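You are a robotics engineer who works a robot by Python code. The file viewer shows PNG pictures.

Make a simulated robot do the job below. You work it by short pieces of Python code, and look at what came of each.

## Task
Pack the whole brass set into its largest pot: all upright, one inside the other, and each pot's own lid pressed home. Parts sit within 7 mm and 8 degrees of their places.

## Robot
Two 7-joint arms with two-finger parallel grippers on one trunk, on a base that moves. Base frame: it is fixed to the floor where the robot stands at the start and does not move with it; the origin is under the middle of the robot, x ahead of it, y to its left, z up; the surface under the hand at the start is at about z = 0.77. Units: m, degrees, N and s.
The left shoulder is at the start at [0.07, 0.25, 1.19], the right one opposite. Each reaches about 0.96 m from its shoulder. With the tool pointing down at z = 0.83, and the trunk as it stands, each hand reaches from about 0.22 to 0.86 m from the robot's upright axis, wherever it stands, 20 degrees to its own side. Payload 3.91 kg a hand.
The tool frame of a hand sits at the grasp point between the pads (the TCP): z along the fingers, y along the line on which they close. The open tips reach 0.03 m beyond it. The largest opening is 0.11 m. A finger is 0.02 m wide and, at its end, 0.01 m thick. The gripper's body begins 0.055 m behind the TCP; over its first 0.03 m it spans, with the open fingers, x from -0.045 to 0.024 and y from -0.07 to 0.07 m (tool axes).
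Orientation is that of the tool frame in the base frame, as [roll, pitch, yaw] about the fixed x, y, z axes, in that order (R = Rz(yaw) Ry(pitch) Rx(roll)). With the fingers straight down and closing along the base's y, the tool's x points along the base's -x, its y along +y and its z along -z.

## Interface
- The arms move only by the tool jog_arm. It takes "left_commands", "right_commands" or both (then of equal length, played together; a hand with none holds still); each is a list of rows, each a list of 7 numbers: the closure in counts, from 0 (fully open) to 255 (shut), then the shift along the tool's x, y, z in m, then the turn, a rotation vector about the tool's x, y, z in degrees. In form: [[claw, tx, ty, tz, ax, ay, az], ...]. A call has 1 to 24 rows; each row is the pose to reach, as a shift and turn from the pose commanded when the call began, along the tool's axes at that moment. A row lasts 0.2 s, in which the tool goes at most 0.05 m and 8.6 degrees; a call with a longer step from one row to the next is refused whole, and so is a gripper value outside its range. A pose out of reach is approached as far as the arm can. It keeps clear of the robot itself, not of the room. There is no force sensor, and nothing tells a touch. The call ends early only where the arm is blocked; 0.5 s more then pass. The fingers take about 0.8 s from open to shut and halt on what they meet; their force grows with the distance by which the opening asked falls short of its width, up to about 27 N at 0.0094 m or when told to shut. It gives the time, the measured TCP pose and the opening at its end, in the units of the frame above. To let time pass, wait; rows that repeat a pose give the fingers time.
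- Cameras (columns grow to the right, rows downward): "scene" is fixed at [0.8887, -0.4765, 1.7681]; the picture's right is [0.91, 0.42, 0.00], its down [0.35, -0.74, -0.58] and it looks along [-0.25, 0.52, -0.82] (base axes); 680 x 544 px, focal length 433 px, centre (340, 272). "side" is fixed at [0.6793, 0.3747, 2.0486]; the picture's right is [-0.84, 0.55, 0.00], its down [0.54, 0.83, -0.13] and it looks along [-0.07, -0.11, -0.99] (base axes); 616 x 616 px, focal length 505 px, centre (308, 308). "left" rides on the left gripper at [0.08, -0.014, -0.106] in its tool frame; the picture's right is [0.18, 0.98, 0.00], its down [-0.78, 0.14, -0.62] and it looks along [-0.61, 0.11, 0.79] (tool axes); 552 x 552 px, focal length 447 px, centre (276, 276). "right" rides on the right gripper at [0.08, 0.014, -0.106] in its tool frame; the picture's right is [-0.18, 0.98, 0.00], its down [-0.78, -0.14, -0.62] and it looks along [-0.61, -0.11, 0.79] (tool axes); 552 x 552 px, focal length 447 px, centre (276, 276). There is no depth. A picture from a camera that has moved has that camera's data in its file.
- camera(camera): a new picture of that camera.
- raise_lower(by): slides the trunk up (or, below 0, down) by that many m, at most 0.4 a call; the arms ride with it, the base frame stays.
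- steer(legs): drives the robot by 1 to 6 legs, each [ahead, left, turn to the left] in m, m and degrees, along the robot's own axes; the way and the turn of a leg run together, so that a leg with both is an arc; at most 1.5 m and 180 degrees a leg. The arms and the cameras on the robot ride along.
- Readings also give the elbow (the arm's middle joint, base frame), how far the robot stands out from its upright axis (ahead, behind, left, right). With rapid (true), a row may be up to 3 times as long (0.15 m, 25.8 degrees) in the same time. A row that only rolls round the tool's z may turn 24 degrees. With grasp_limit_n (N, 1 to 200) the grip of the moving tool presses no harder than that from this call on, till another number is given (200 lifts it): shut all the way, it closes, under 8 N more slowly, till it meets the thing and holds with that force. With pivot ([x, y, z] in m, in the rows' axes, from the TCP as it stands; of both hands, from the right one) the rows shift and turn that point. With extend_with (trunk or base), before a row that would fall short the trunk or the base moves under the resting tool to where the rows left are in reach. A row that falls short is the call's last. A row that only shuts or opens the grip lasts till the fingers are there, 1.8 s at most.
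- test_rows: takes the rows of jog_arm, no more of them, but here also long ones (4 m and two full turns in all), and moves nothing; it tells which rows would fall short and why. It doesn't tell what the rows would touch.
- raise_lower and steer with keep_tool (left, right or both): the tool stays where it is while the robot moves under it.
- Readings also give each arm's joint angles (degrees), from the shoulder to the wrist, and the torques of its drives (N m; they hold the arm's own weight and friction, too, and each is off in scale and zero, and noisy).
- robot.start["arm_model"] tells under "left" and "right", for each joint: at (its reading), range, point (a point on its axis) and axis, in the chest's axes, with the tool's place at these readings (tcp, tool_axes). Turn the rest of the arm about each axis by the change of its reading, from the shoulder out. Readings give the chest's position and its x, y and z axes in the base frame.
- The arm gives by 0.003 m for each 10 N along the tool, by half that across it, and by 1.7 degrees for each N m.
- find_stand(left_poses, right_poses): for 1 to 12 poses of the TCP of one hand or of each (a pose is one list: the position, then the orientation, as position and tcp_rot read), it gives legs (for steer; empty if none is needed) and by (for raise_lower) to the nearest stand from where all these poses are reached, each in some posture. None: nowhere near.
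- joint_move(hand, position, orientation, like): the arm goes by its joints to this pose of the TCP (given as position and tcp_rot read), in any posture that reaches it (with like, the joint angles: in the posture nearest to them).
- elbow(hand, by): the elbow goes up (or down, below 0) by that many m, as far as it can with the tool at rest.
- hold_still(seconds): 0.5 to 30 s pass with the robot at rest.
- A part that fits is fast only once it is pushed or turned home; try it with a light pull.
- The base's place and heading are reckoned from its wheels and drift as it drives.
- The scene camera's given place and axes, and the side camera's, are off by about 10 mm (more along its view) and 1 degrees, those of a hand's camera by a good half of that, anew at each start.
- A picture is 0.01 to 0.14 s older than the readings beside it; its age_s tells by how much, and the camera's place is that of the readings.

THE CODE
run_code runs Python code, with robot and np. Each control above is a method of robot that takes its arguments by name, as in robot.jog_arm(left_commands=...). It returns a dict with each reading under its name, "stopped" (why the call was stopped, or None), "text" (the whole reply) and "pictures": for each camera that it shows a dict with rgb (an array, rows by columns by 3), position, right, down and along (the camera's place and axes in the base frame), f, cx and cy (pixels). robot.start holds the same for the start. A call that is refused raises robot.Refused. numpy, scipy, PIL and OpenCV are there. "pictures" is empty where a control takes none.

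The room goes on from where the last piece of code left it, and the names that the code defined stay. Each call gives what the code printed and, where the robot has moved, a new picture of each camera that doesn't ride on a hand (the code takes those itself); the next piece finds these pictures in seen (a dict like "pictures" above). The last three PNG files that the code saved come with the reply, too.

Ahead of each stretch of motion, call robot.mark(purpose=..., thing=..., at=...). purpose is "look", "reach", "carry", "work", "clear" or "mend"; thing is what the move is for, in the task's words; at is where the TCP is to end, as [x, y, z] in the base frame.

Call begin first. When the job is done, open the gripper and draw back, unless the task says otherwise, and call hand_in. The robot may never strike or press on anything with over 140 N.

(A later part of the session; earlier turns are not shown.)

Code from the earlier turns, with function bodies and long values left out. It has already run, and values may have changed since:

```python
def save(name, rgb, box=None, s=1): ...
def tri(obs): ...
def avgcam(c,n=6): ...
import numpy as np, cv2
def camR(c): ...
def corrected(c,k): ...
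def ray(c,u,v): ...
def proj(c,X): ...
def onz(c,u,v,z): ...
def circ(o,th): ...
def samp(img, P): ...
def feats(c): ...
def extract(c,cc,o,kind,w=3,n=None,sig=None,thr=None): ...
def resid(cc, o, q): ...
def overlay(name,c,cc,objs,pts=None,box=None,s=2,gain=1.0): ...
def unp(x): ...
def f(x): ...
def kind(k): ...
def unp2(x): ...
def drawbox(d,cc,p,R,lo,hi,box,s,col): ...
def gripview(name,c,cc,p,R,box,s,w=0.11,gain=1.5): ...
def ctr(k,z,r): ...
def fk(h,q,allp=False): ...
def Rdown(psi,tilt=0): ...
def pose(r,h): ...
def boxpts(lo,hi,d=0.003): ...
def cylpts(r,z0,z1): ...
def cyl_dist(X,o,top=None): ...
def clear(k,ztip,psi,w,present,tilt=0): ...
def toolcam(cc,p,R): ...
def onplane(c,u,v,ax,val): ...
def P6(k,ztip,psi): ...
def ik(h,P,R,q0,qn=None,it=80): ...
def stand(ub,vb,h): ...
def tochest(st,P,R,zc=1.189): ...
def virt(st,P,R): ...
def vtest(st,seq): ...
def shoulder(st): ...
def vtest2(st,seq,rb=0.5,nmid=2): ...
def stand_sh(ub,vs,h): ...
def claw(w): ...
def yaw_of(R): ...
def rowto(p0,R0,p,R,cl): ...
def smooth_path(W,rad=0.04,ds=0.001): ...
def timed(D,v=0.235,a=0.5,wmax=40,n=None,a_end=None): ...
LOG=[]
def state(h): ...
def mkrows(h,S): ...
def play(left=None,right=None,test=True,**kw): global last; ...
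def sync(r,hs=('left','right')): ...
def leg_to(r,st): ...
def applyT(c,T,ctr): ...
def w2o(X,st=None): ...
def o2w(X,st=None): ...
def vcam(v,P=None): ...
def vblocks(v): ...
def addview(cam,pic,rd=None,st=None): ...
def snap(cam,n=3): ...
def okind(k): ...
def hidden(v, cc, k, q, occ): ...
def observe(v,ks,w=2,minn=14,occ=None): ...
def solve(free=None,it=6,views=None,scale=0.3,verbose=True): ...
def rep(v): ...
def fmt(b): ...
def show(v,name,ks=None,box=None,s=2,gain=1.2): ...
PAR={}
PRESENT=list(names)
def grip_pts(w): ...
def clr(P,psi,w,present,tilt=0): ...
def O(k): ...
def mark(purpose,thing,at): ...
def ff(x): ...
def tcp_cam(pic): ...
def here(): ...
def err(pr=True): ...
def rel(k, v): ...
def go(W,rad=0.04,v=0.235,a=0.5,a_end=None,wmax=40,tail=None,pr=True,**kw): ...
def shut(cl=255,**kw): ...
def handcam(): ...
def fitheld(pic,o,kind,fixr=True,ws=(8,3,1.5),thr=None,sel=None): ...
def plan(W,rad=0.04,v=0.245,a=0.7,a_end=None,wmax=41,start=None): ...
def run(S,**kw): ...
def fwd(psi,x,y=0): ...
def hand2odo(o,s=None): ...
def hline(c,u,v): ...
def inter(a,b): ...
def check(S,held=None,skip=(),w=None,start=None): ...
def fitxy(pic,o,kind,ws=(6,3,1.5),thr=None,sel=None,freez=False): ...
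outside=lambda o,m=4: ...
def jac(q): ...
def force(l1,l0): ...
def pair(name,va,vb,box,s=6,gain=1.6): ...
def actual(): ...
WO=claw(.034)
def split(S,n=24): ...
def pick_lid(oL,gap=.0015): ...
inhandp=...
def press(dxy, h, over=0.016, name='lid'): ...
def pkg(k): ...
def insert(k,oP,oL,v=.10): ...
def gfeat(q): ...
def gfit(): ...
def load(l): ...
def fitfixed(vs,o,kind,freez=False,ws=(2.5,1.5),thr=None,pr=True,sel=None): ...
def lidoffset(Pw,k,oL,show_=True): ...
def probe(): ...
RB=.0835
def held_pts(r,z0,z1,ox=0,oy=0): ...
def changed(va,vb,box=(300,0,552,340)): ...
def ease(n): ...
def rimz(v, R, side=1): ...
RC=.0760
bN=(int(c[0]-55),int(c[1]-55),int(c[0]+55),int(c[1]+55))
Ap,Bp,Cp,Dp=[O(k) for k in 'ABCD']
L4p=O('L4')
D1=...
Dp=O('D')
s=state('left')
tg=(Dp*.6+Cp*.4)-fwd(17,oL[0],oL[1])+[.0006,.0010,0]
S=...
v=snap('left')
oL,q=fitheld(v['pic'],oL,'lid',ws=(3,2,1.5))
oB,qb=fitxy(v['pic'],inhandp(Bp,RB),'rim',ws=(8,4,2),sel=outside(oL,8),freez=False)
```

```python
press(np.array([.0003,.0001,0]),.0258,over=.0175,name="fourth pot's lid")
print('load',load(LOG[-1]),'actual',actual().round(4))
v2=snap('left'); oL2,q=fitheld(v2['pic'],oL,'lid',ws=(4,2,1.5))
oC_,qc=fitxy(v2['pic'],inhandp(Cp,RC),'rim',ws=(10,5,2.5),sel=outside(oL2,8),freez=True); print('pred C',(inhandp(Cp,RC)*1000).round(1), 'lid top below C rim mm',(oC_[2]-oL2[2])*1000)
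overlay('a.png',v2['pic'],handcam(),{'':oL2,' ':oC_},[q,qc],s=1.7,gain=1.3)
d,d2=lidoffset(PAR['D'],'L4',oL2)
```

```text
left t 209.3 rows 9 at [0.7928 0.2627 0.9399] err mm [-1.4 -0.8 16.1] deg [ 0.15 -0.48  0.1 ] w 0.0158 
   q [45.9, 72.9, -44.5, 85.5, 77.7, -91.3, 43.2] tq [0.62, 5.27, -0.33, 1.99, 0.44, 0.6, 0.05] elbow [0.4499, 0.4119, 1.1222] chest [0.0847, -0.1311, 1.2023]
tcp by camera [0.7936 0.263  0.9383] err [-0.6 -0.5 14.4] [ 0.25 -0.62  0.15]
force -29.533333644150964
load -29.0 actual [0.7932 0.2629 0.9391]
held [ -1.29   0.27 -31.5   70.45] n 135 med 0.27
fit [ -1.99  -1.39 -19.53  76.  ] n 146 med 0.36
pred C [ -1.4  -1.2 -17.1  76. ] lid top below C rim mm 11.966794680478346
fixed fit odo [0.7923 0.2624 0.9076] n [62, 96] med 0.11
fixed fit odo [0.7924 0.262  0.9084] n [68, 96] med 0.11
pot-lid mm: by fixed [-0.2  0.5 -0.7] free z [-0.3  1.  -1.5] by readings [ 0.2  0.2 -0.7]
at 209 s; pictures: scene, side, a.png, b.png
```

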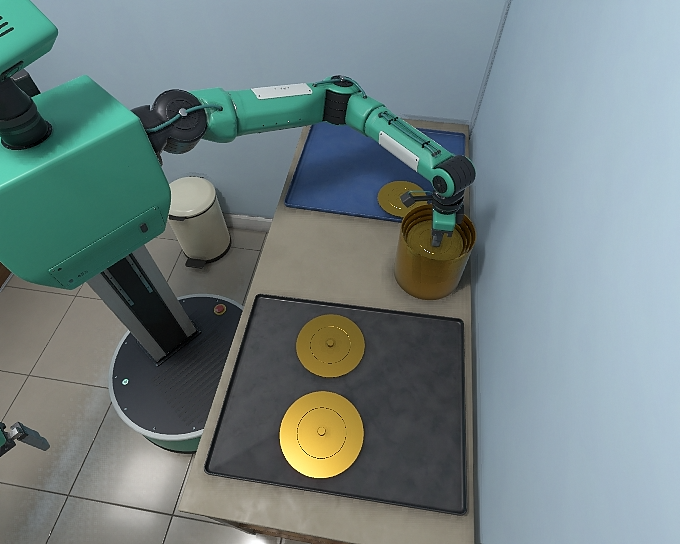

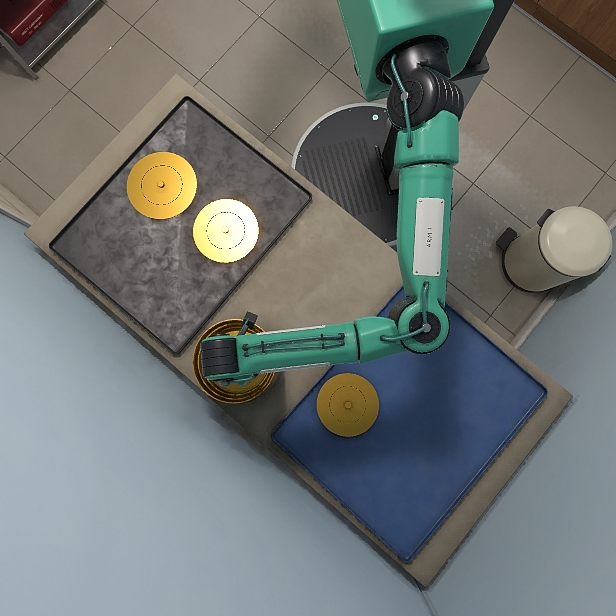

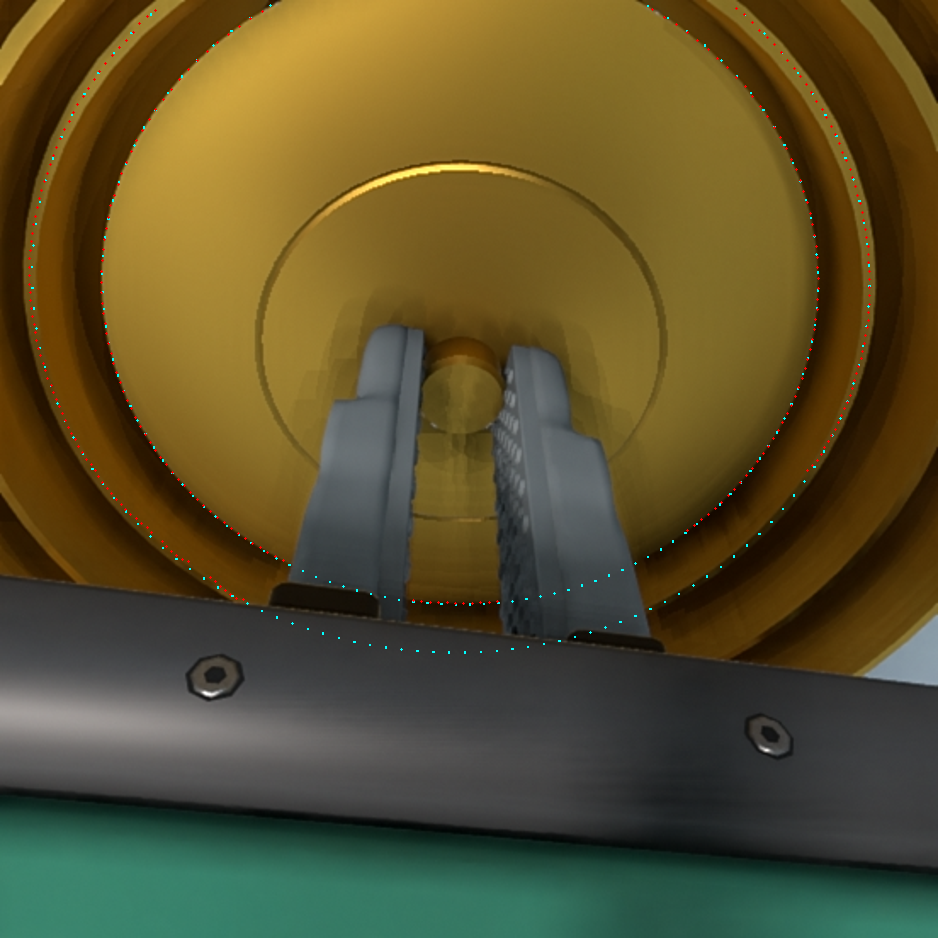

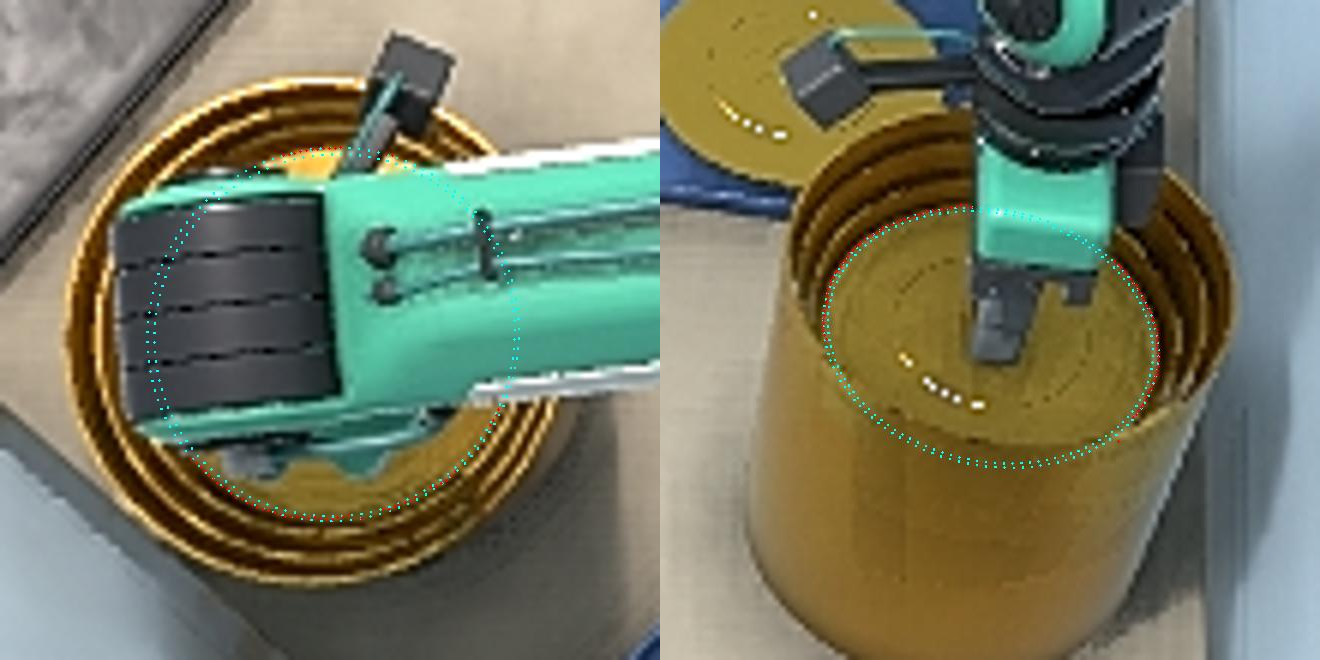

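```python
s=state('left'); z0=s[2]
S=np.array([[s[0],s[1],z,17,255] for z in (z0-.003,z0-.0045,z0+.003,z0+.012,z0+.019,z0+.0225)])
mark('work',"fourth pot's lid",S[-1])
run(S); print('load',load(LOG[-1]),'actual',actual().round(4))
v3=snap('left'); oL3,q=fitheld(v3['pic'],oL2,'lid',ws=(4,2,1.5))
oC3,qc=fitxy(v3['pic'],oC_,'rim',ws=(14,8,4,2.5),sel=outside(oL3,8),freez=True); print('lid top below C rim mm',(oC3[2]-oL3[2])*1000)
overlay('a.png',v3['pic'],handcam(),{'':oL3,' ':oC3},[q,qc],s=1.5,gain=1.3)
```

```text
left t 211.1 rows 6 at [0.7954 0.2627 0.9465] err mm [ 1.2 -0.8  0.2] deg [ 0.1   0.03 -0.  ] w 0.0158 
   q [46.6, 73.0, -44.0, 86.2, 77.9, -92.9, 43.6] tq [14.98, 14.83, 9.31, 2.81, 0.22, -0.03, -0.12] elbow [0.4525, 0.4137, 1.1229] chest [0.0886, -0.129, 1.2016]
tcp by camera [0.7946 0.2615 0.947 ] err [ 0.5 -1.9  0.7] [ 0.18 -0.08 -0.13]
load 0.8 actual [0.795  0.2621 0.9468]
held [ -1.18   0.19 -31.27  70.45] n 142 med 0.11
fit [ -2.73   0.25 -26.99  76.  ] n 187 med 0.28
lid top below C rim mm 4.285837514268153
at 211 s; pictures: scene, side, a.png
```

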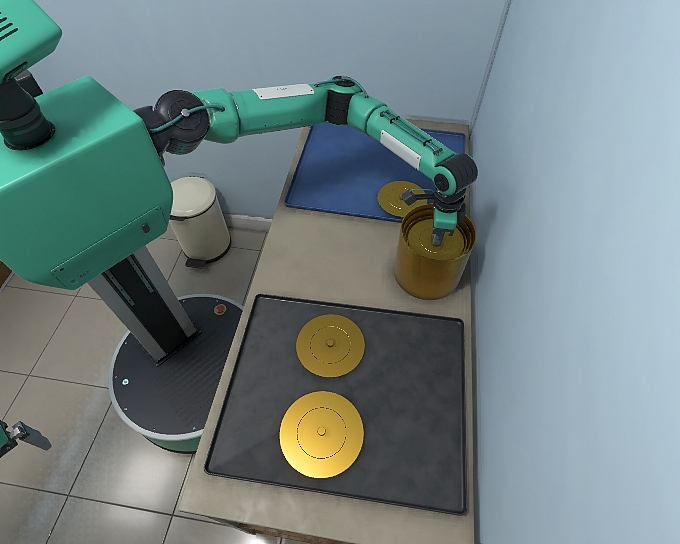

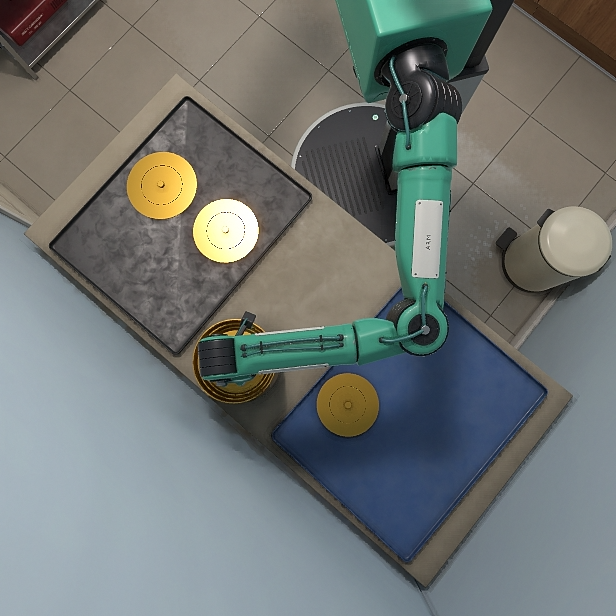

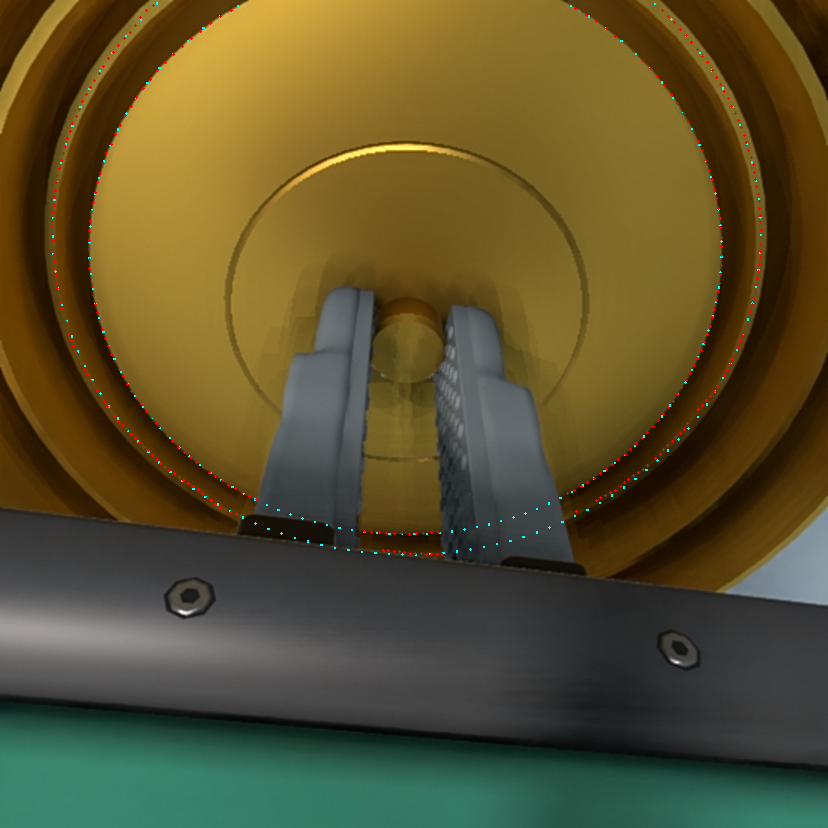

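```python
s=state('left'); zs=.9400
xy1=s[:2]+[-.0014,.0013]; xy2=s[:2]+[-.0004,.0005]
S=np.array([[*xy1,s[2]-.002,17,255],[*xy1,s[2]-.005,17,255],[*xy2,zs-.002,17,255]]+[[*xy2,zs-o,17,255] for o in (.009,.017,.023,.026,.027)])
mark('mend',"fourth pot's lid",[*xy2,zs])
run(S); print('load',load(LOG[-1]),'actual',actual().round(4), force(LOG[-1],LOG[-2])[0])
v2=snap('left'); oL2,q=fitheld(v2['pic'],oL3,'lid',ws=(4,2,1.5))
oC2,qc=fitxy(v2['pic'],oC_,'rim',ws=(10,5,2.5),sel=outside(oL2,8),freez=True); print('lid top below C rim mm',(oC2[2]-oL2[2])*1000)
overlay('a.png',v2['pic'],handcam(),{'':oL2,' ':oC2},[q,qc],s=1.5,gain=1.3)
```

```text
left t 212.8 rows 8 at [0.7948 0.2636 0.939 ] err mm [ 1.  -0.4 26. ] deg [ 0.23 -0.76  0.1 ] w 0.0158 
   q [47.9, 73.2, -47.0, 85.1, 78.4, -90.5, 43.2] tq [-10.02, 0.52, -7.91, 0.11, 0.57, 0.38, -0.02] elbow [0.4538, 0.41, 1.1215] chest [0.0822, -0.1315, 1.1987]
tcp by camera [0.7939 0.262  0.939 ] err [ 0.1 -2.  26. ] [ 0.11 -0.83  0.04]
load -50.0 actual [0.7944 0.2628 0.939 ] -50.78524198168556
held [ -1.34   0.33 -31.29  70.45] n 135 med 0.35
fit [ -2.49  -0.58 -19.31  76.  ] n 146 med 0.48
lid top below C rim mm 11.97891484050479
at 213 s; pictures: scene, side, a.png
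```

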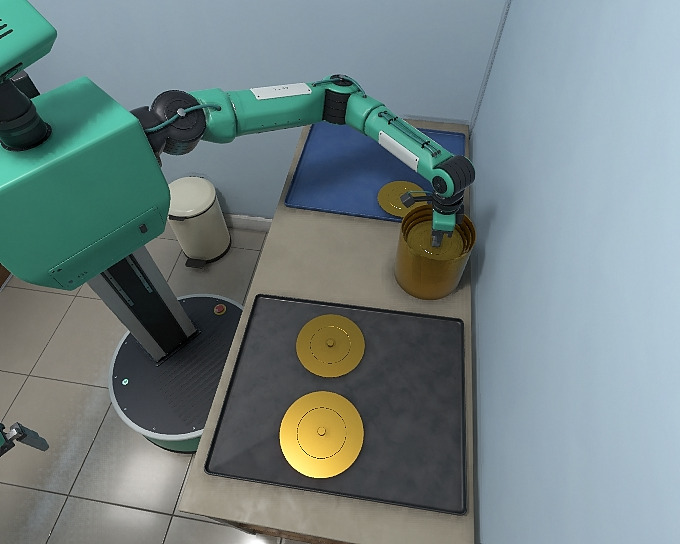

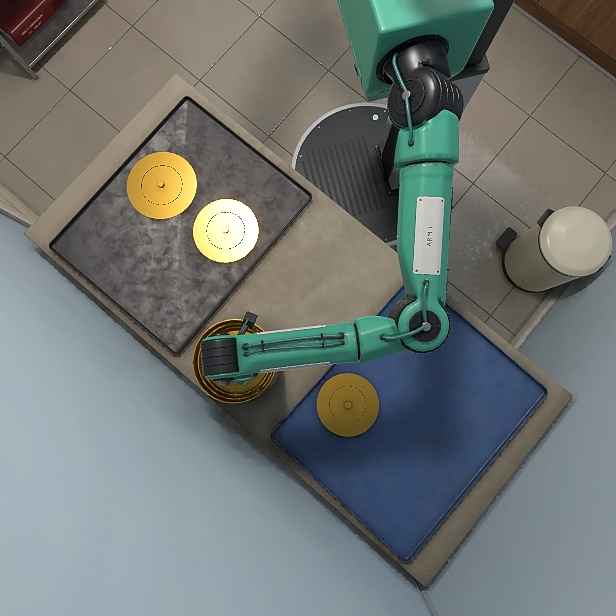

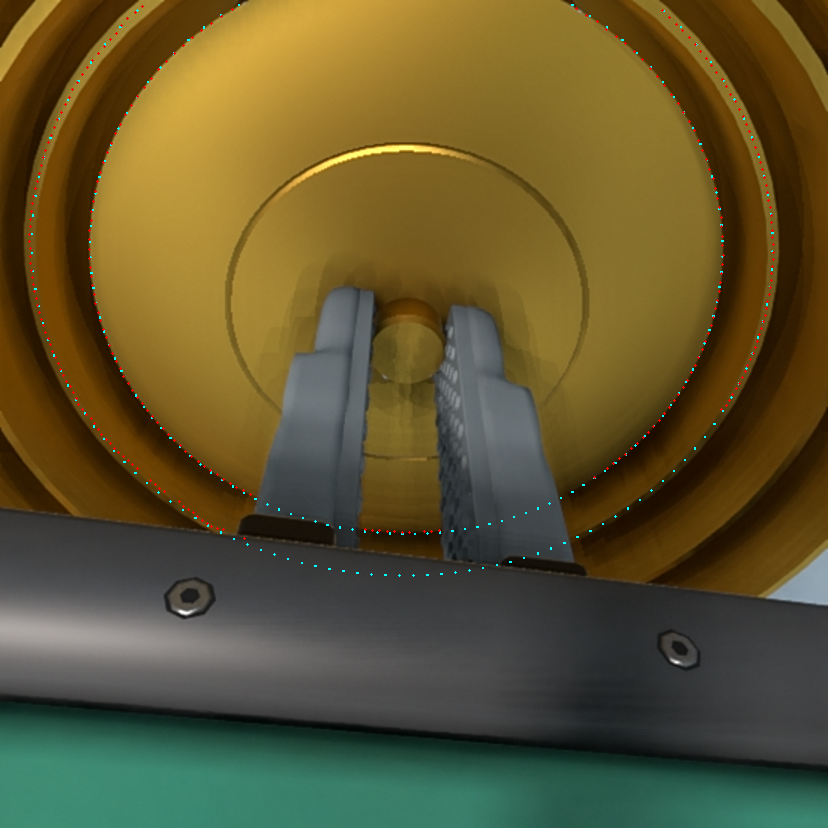

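```python
s=state('left'); z0=s[2]
S=np.array([[s[0],s[1],z,17,255] for z in (z0+.006,z0+.016,.9375,.9415,.9435)])
mark('work',"fourth pot's lid",S[-1])
run(S); print('load',load(LOG[-1]),'actual',actual().round(4))
v3=snap('left'); oL3,q=fitheld(v3['pic'],oL2,'lid',ws=(4,2,1.5))
oC3,qc=fitxy(v3['pic'],oC2,'rim',ws=(14,8,4,2.5),sel=outside(oL3,8),freez=True); print('lid top below C rim mm',(oC3[2]-oL3[2])*1000)
overlay('a.png',v3['pic'],handcam(),{'':oL3,' ':oC3},[q,qc],s=1.5,gain=1.3)
```

```text
left t 214.2 rows 5 at [0.7943 0.2642 0.9396] err mm [ 0.5  0.2 -3.9] deg [ 0.19  0.06 -0.  ] w 0.0158 
   q [48.1, 73.7, -46.7, 86.2, 78.9, -91.6, 43.7] tq [20.82, 16.01, 12.67, 3.26, -0.08, 0.05, 0.02] elbow [0.4483, 0.4128, 1.1244] chest [0.0892, -0.128, 1.1998]
tcp by camera [0.7948 0.2633 0.9393] err [ 1.1 -0.7 -4.2] [ 0.09  0.02 -0.13]
load 11.1 actual [0.7946 0.2637 0.9395]
held [ -1.17   0.22 -31.24  70.45] n 135 med 0.1
fit [ -2.78  -1.11 -19.49  76.  ] n 149 med 0.24
lid top below C rim mm 11.74864284087207
at 214 s; pictures: scene, side, a.png
```

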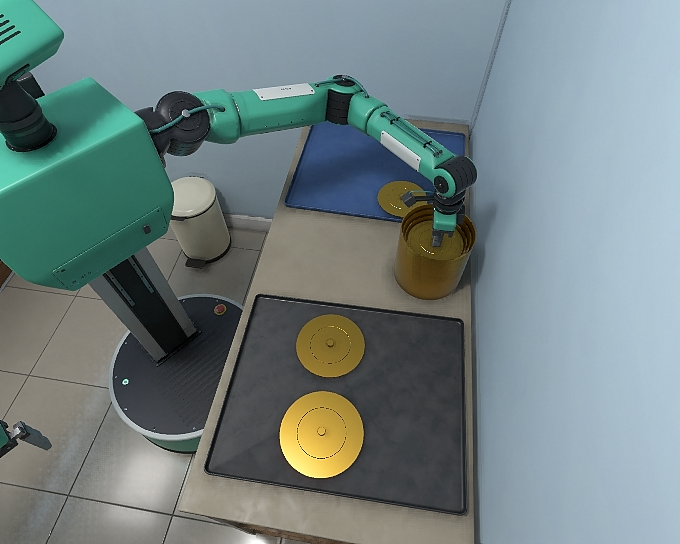

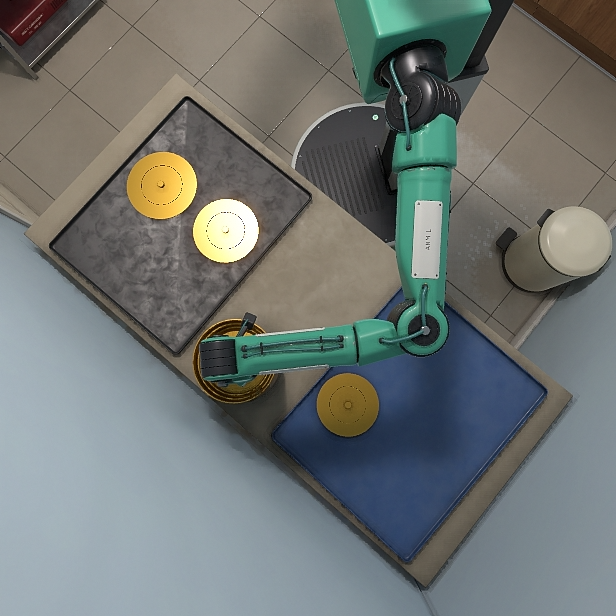

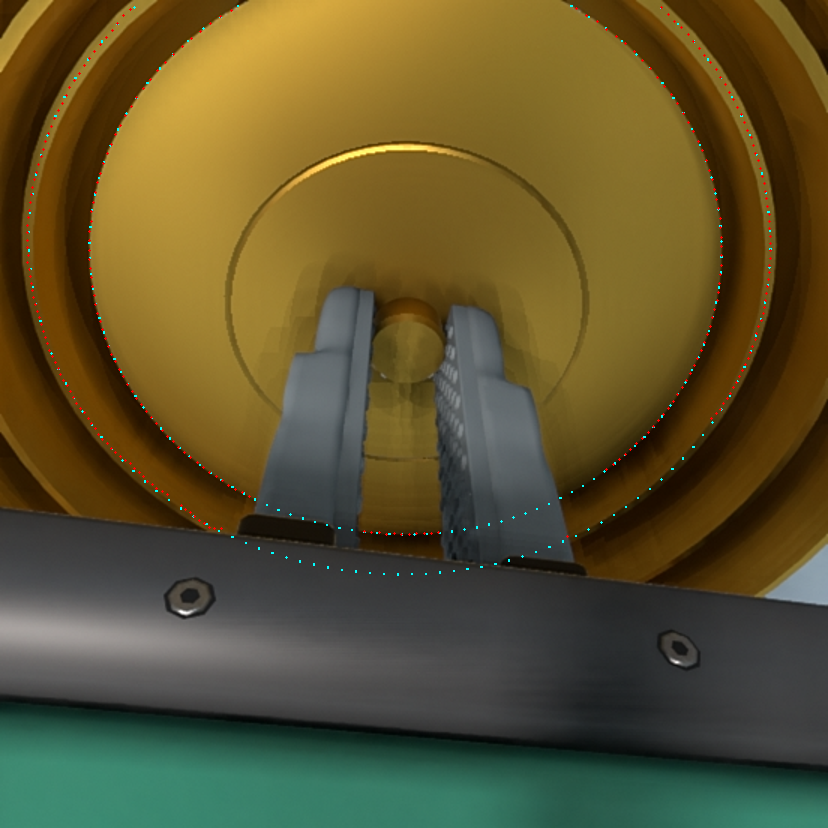

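```python
s=state('left')
mark('clear',"fourth pot's lid",[s[0],s[1],1.0])
shut(WO)
L3p=O('L3'); print(L3p)
S=plan([[s[0],s[1],1.025,17,WO],[.675,.43,1.0,20,WO],[L3p[0],L3p[1],.925,22,WO],[L3p[0],L3p[1],.845,22,WO]],rad=[0,.04,.05,.04,0],v=.235,a=.6,a_end=.25)
print(S[:,:4].round(3))
if check(S[3:],start=S[2])>.015:
    mark('reach',"third pot's lid",L3p+[0,0,.0315])
    run(S)
    v=snap('left'); fx=[snap('side'),snap('scene')]
    oL,q=fitxy(v['pic'],inhandp(L3p,PAR['L3'][3]),'lid',freez=True); print('pred',(inhandp(L3p,PAR['L3'][3])*1000).round(1))
    overlay('a.png',v['pic'],handcam(),{'':oL},[q],s=1.5,gain=1.2)
    A1,QA=fitfixed(fx[:1],PAR['A'],'rim',ws=(1.2,1.0)); B1,QB=fitfixed(fx[:1],PAR['B'],'rim',ws=(1.2,1.0)); C1,QC=fitfixed(fx[:1],PAR['C'],'rim',ws=(1.0,.8))
    overlay('b.png',fx[0]['pic'],vcam(fx[0]),{'':A1,' ':B1,'  ':C1},[QC[0]],box=bN,s=8,gain=1.3)
```

```text
left t 215.2 rows 1 at [0.7949 0.2639 0.9442] err mm [ 1.1 -0.1  0.7] deg [-0. -0. -0.] w 0.0339 
   q [48.5, 73.5, -46.6, 85.9, 78.9, -92.2, 43.6] tq [14.51, 14.24, 8.69, 3.38, 0.2, 0.03, -0.04] elbow [0.4526, 0.4134, 1.1281] chest [0.0887, -0.1286, 1.1992]
[0.63040137 0.4906831  0.78061815]
[[ 0.794  0.264  0.957 17.   ]
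 [ 0.794  0.264  0.993 17.007]
 [ 0.776  0.289  1.021 17.452]
 [ 0.749  0.326  1.016 18.12 ]
 [ 0.723  0.363  1.01  18.787]
 [ 0.697  0.4    1.004 19.46 ]
 [ 0.672  0.434  0.988 20.234]
 [ 0.651  0.463  0.959 21.085]
 [ 0.635  0.484  0.925 21.779]
 [ 0.631  0.491  0.892 21.995]
 [ 0.63   0.491  0.867 22.   ]
 [ 0.63   0.491  0.851 22.   ]
 [ 0.63   0.491  0.845 22.   ]]
rows 10 clearance ['L3 26 mm @10', 'A 29 mm @2', 'back 84 mm @1', 'L2 334 mm @1']
left t 218.1 rows 13 at [0.6312 0.4902 0.8436] err mm [ 0.8 -0.5 -1.4] deg [ 0.13 -0.06 -0.1 ] w 0.0339 
   q [35.3, 101.7, -74.1, 86.4, 104.6, -53.0, 22.1] tq [3.55, 20.66, 7.33, -0.82, 0.05, 0.0, -0.05] elbow [0.3317, 0.4694, 1.2542] chest [0.0875, -0.1283, 1.1988]
tcp by camera [0.6319 0.4894 0.8437] err [ 1.5 -1.3 -1.3] [ 0.01 -0.15 -0.04]
fit [  0.17   1.38 -63.74  77.97] n 195 med 0.1
pred [ -0.8   1.2 -63.   78. ]
fixed fit odo [0.7928 0.2617 0.9511] n [200] med 0.1
fixed fit odo [0.792  0.2622 0.9366] n [200] med 0.11
fixed fit odo [0.7923 0.2611 0.922 ] n [196] med 0.1
at 218 s; pictures: scene, side, a.png, b.png
```

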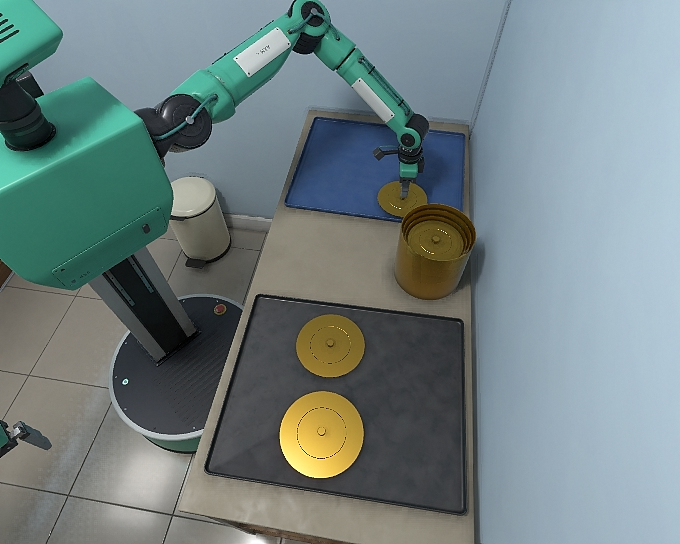

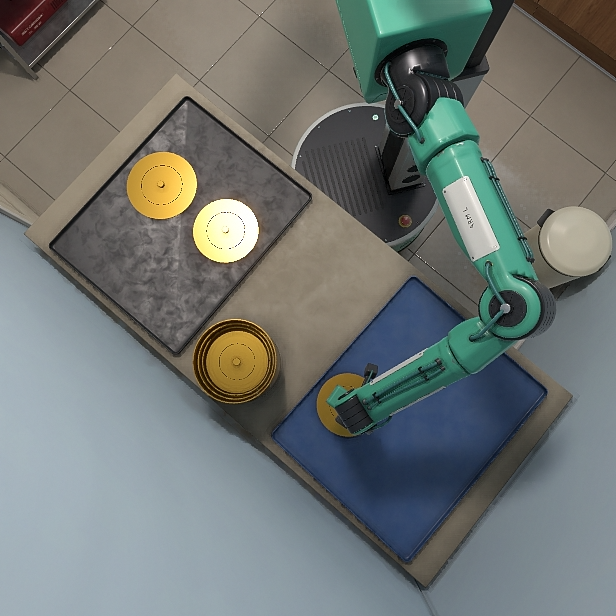

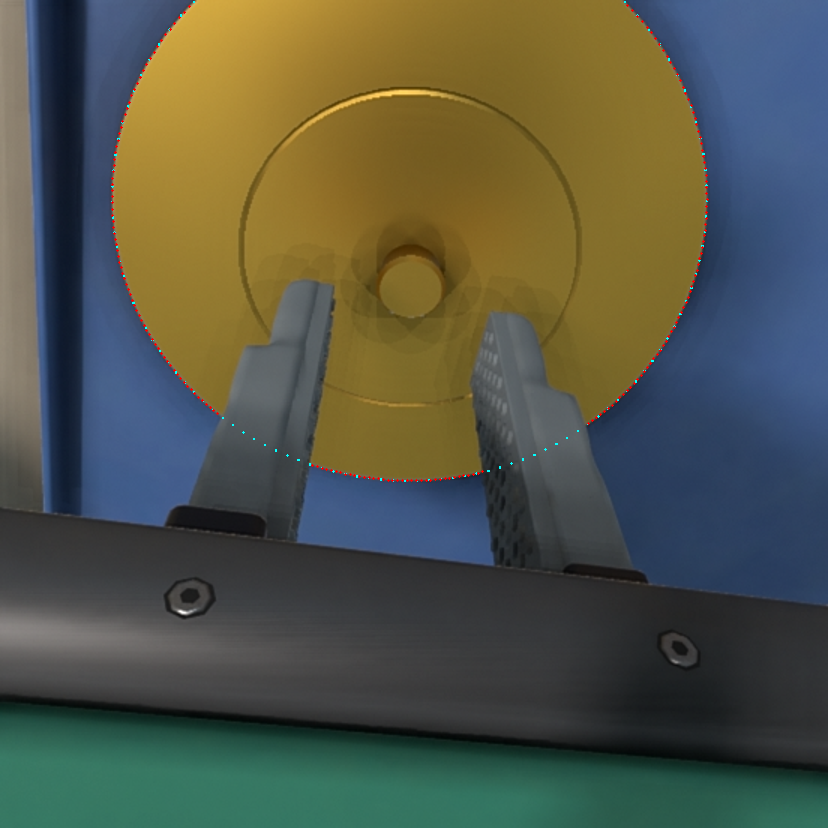

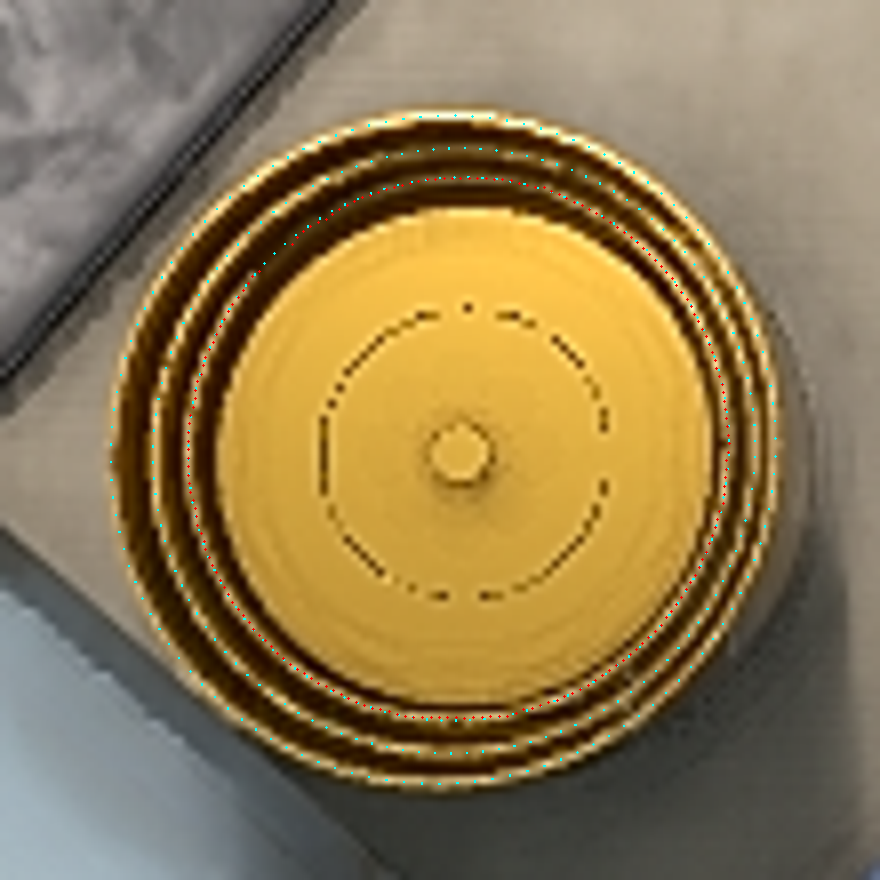

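```python
PAR['C'],_=fitfixed(fx[:1],C1-[0,0,.0015,0],'rim',ws=(1.0,.8)); PAR['B'],_=fitfixed(fx[:1],B1-[0,0,.001,0],'rim',ws=(1.0,.8)); PAR['A']=A1; Ap,Bp,Cp=[O(k) for k in 'ABC']
v,oL,q=pick_lid(oL); print('w',LOG[-1]['w'])
assert abs(LOG[-1]['w']-.016)<.002
s=state('left')
tg=(Cp*.7+Bp*.3)-fwd(17,oL[0],oL[1])+[.0008,.0005,0]; tg[2]=Bp[2]+.0145-oL[2]
S=plan([[s[0]+.002,s[1]-.003,.90,22,255],[.675,.43,1.03,20,255],[tg[0],tg[1],1.04,17,255],[*tg,17,255]],rad=[0,.04,.05,.032,0],v=.22,a=.55,a_end=.18)
print(S[:,:4].round(3))
if check(S[:-3],held=(.0776,.0315,.040),skip=('L3',),w=.016)>.010:
    mark('carry',"third pot's lid",[tg[0],tg[1],Cp[2]+.0345])
    run(S); PRESENT.remove('L3')
    v=snap('left'); oL,q=fitheld(v['pic'],oL,'lid',ws=(3,2,1.5))
    oA,qb=fitxy(v['pic'],inhandp(Ap,PAR['A'][3]),'rim',ws=(10,4,2),sel=outside(oL,8),freez=True); print('pred A',(inhandp(Ap,PAR['A'][3])*1000).round(1))
    overlay('a.png',v['pic'],handcam(),{'':oL,' ':oA},[q,qb],s=1.6,gain=1.3)
    d,d2=lidoffset(PAR['C'],'L3',oL)
    print('C-lid by hand cam',((fwd(17,*(oA[:2]-oL[:2]))+Cp-Ap)[:2]*1000).round(1))
```

```text
fixed fit odo [0.7924 0.261  0.9205] n [196] med 0.1
fixed fit odo [0.7921 0.2621 0.9356] n [200] med 0.1
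left t 220.0 rows 6 at [0.6307 0.4918 0.8106] err mm [ 0.7 -0.2 -2.2] deg [ 0.13 -0.06 -0.1 ] w 0.016 
   q [34.0, 98.8, -76.0, 83.8, 104.8, -49.9, 21.3] tq [4.43, 21.53, 6.61, -0.83, 0.11, 0.09, -0.01] elbow [0.3406, 0.4667, 1.2338] chest [0.0876, -0.1284, 1.1987]
tcp by camera [0.6302 0.4921 0.8133] err [0.2 0.  0.6] [ 0.04 -0.09 -0.05]
held [-5.000e-02  2.400e-01 -3.141e+01  7.797e+01] n 134 med 0.09
w 0.016
[[ 0.63   0.492  0.825 22.   ]
 [ 0.631  0.49   0.859 22.   ]
 [ 0.635  0.485  0.901 21.847]
 [ 0.645  0.471  0.94  21.378]
 [ 0.658  0.454  0.978 20.8  ]
 [ 0.673  0.433  1.012 20.183]
 [ 0.695  0.402  1.031 19.501]
 [ 0.72   0.366  1.034 18.868]
 [ 0.744  0.331  1.036 18.241]
 [ 0.767  0.299  1.038 17.673]
 [ 0.785  0.273  1.036 17.209]
 [ 0.793  0.262  1.016 17.008]
 [ 0.793  0.262  0.998 17.   ]
 [ 0.793  0.262  0.986 17.   ]
 [ 0.793  0.262  0.982 17.   ]]
rows 12 clearance ['A 25 mm @12', 'back 61 mm @12', 'L2 268 mm @12', 'leftw 350 mm @1']
left t 223.4 rows 15 at [0.7934 0.2616 0.9819] err mm [ 0.2 -0.   0.4] deg [-0.  -0.   0.1] w 0.016 
   q [48.0, 73.1, -40.8, 87.2, 78.3, -97.6, 44.0] tq [15.23, 14.63, 9.49, 3.56, 0.23, 0.04, -0.05] elbow [0.4531, 0.4099, 1.1268] chest [0.0895, -0.1292, 1.2018]
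tcp by camera [0.7952 0.2609 0.9808] err [ 2.  -0.7 -0.7] [-0.04 -0.08  0.06]
held [-4.000e-02  2.300e-01 -3.139e+01  7.797e+01] n 134 med 0.1
fit [  0.87   1.39 -30.27  91.06] n 120 med 0.22
pred A [ -1.4   0.9 -30.2  91.1]
fixed fit odo [0.7925 0.2604 0.95  ] n [101, 173] med 0.1
fixed fit odo [0.7925 0.2603 0.95  ] n [101, 173] med 0.1
pot-lid mm: by fixed [ -0.1   0.6 -29.5] free z [ -0.1   0.6 -29.5] by readings [ -1.8  -0.5 -29.5]
C-lid by hand cam [0.2 0.7]
at 223 s; pictures: scene, side, a.png, b.png
```

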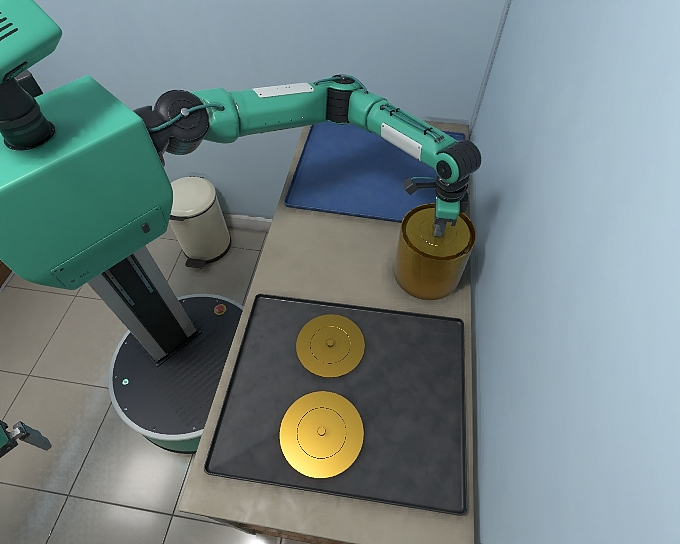

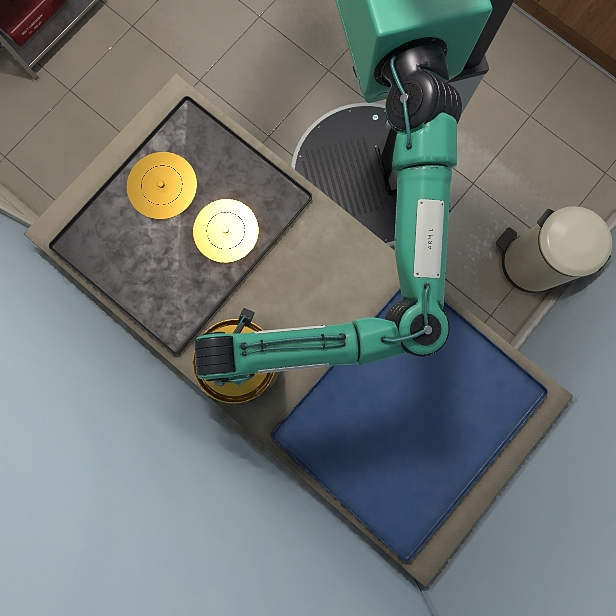

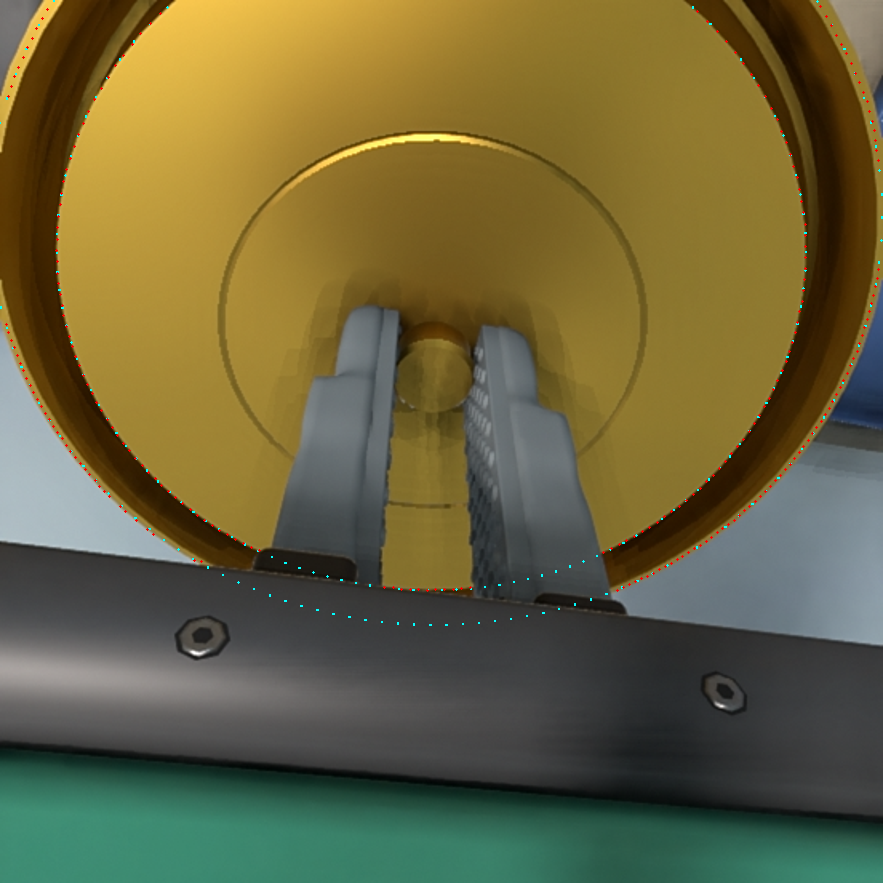

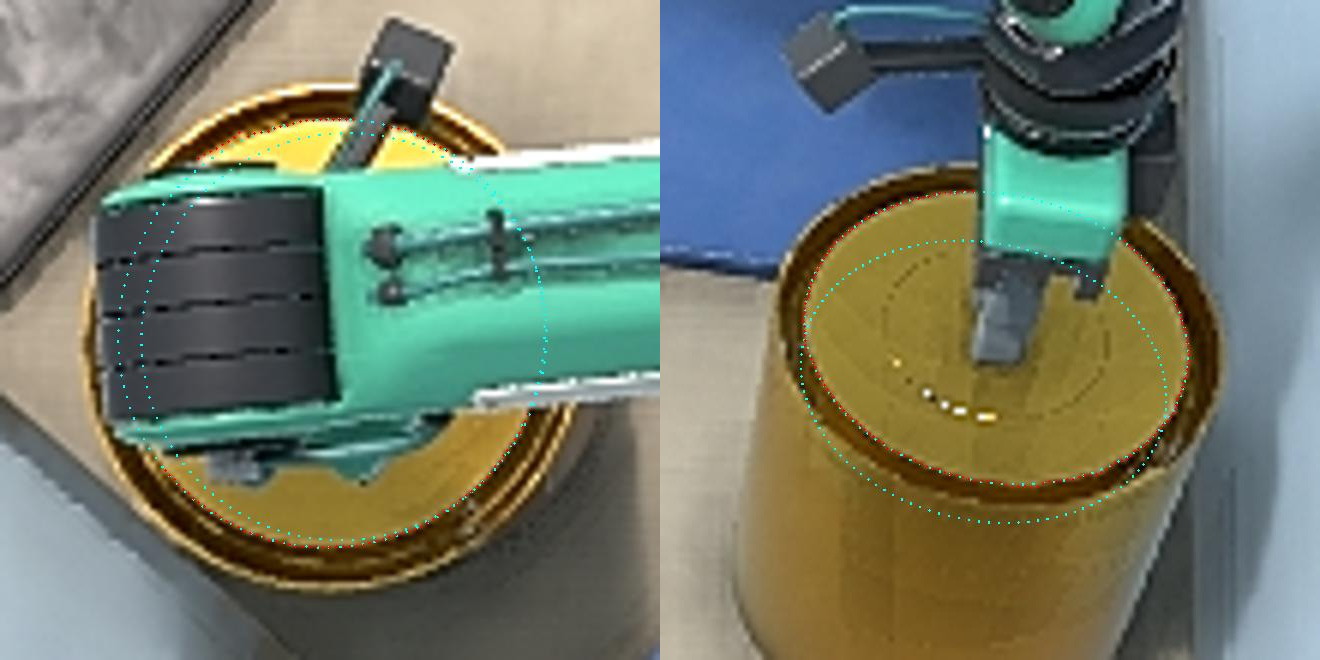

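```python
def press2(dxy,h,over,name):
    s=state('left'); c=h-.006
    dz=list(np.array([.3,.7,1.0])*c)+[c+.003,h+.001,h+over*.3,h+over*.62,h+over*.86,h+over*.97,h+over]
    S=np.array([[*(s[:3]+np.r_[dxy,0]+[0,0,-z]),s[3],255] for z in dz])
    mark('work',name,s[:3]+np.r_[dxy,-h]); run(S); print('load',load(LOG[-1]),'actual',actual().round(4))
def pull(zseat,up=.0042):
    s=state('left'); z0=s[2]; e=zseat-z0
    S=np.array([[s[0],s[1],z,s[3],255] for z in (z0+e*.25,z0+e*.65,zseat-.002,zseat+up*.55,zseat+up)])
    run(S); print('load',load(LOG[-1]),'actual',actual().round(4),'rise mm',(actual()[2]-zseat)*1000)
press2([0,.0007],.0268,.029,"third pot's lid")
zs=actual()[2]
v2=snap('left'); oL2,q=fitheld(v2['pic'],oL,'lid',ws=(4,2,1.5))
oB2,qc=fitxy(v2['pic'],inhandp(Bp,RB),'rim',ws=(10,5,2.5),sel=outside(oL2,8),freez=True); print('lid top below B rim mm',(oB2[2]-oL2[2])*1000)
overlay('a.png',v2['pic'],handcam(),{'':oL2,' ':oB2},[q,qc],s=1.5,gain=1.3)
```

```text
left t 225.7 rows 10 at [0.7922 0.2615 0.9543] err mm [-1.  -0.8 28.6] deg [-0.05 -0.85  0.2 ] w 0.016 
   q [45.1, 72.3, -41.2, 85.7, 77.1, -93.5, 43.2] tq [-12.21, 1.09, -9.28, -0.35, 0.55, 0.26, -0.06] elbow [0.4525, 0.41, 1.1209] chest [0.082, -0.1321, 1.202]
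tcp by camera [0.7934 0.2609 0.9541] err [ 0.2 -1.4 28.4] [ 0.02 -0.79  0.18]
load -53.4 actual [0.7928 0.2612 0.9542]
held [ -0.47   0.4  -31.34  77.97] n 129 med 0.32
fit [ -0.83   1.92 -19.38  83.5 ] n 149 med 0.68
lid top below B rim mm 11.953482162723159
at 226 s; pictures: scene, side, a.png
```

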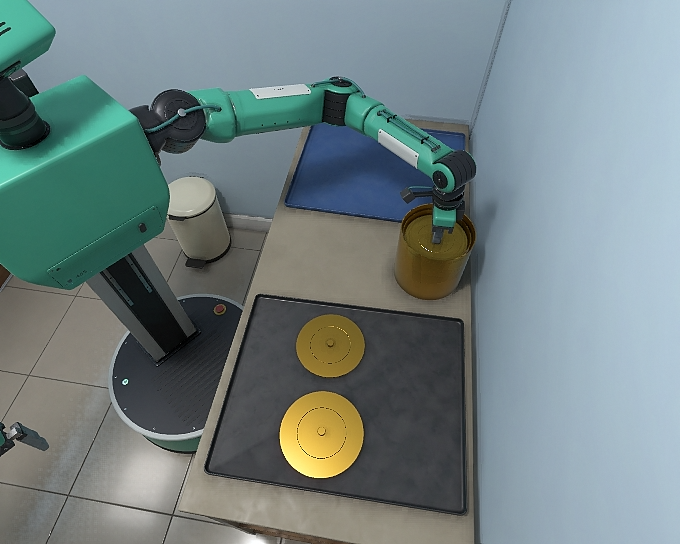

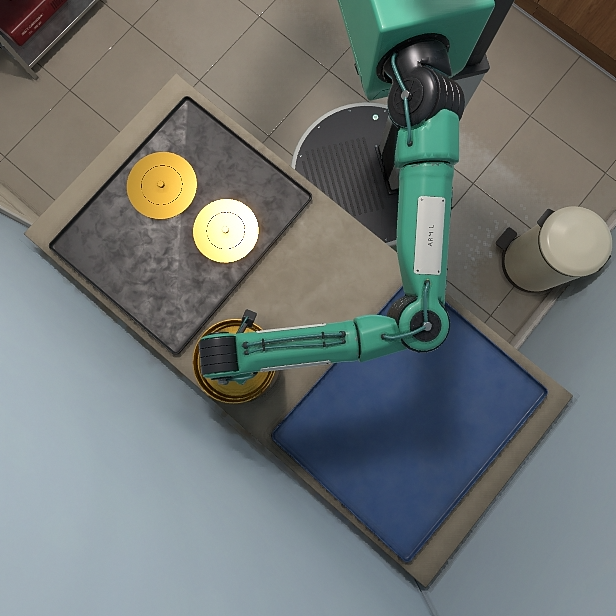

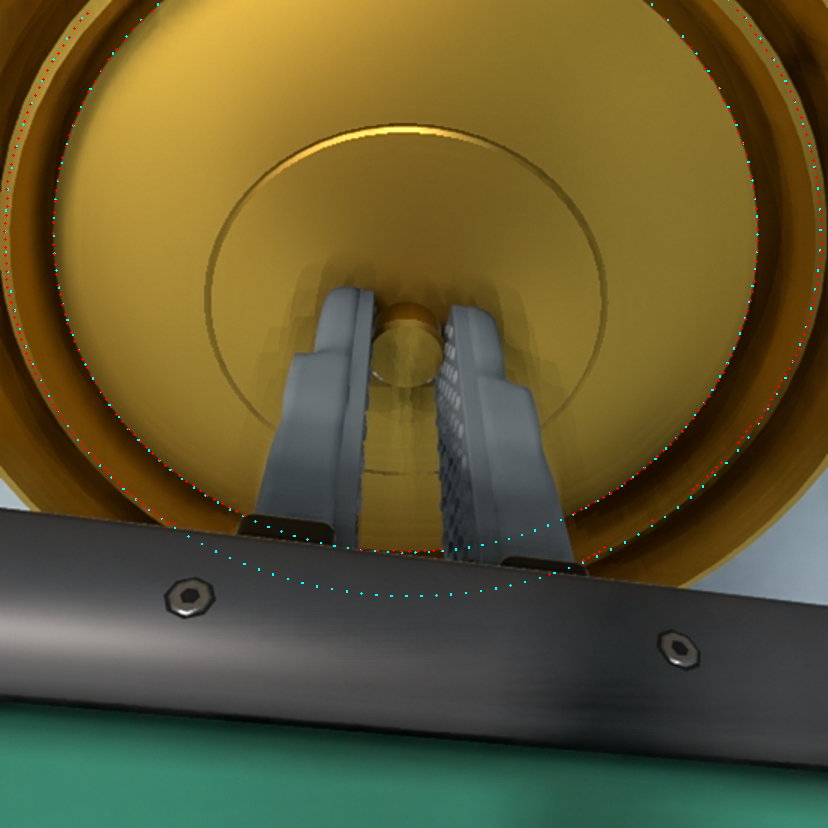

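```python
pull(zs)
v3=snap('left'); oL3,q=fitheld(v3['pic'],oL2,'lid',ws=(4,2,1.5))
oB3,qc=fitxy(v3['pic'],oB2,'rim',ws=(14,8,4,2.5),sel=outside(oL3,8),freez=True); print('lid top below B rim mm',(oB3[2]-oL3[2])*1000)
```

```text
left t 226.8 rows 5 at [0.7941 0.2615 0.9553] err mm [ 0.9 -0.8 -3.1] deg [-0.06  0.19  0.2 ] w 0.016 
   q [45.5, 72.5, -41.1, 86.5, 77.5, -95.0, 43.7] tq [18.94, 16.14, 11.85, 3.45, -0.13, 0.68, -0.13] elbow [0.4544, 0.4089, 1.1208] chest [0.0894, -0.1289, 1.2008]
tcp by camera [0.7951 0.2602 0.9548] err [ 1.8 -2.1 -3.6] [0.02 0.16 0.07]
load 8.0 actual [0.7946 0.2609 0.9551] rise mm 0.8454034665965615
held [ 2.000e-02  2.400e-01 -3.119e+01  7.797e+01] n 133 med 0.1
fit [ -0.64   1.65 -19.3   83.5 ] n 130 med 0.46
lid top below B rim mm 11.893740555176235
at 227 s; pictures: scene, side
```

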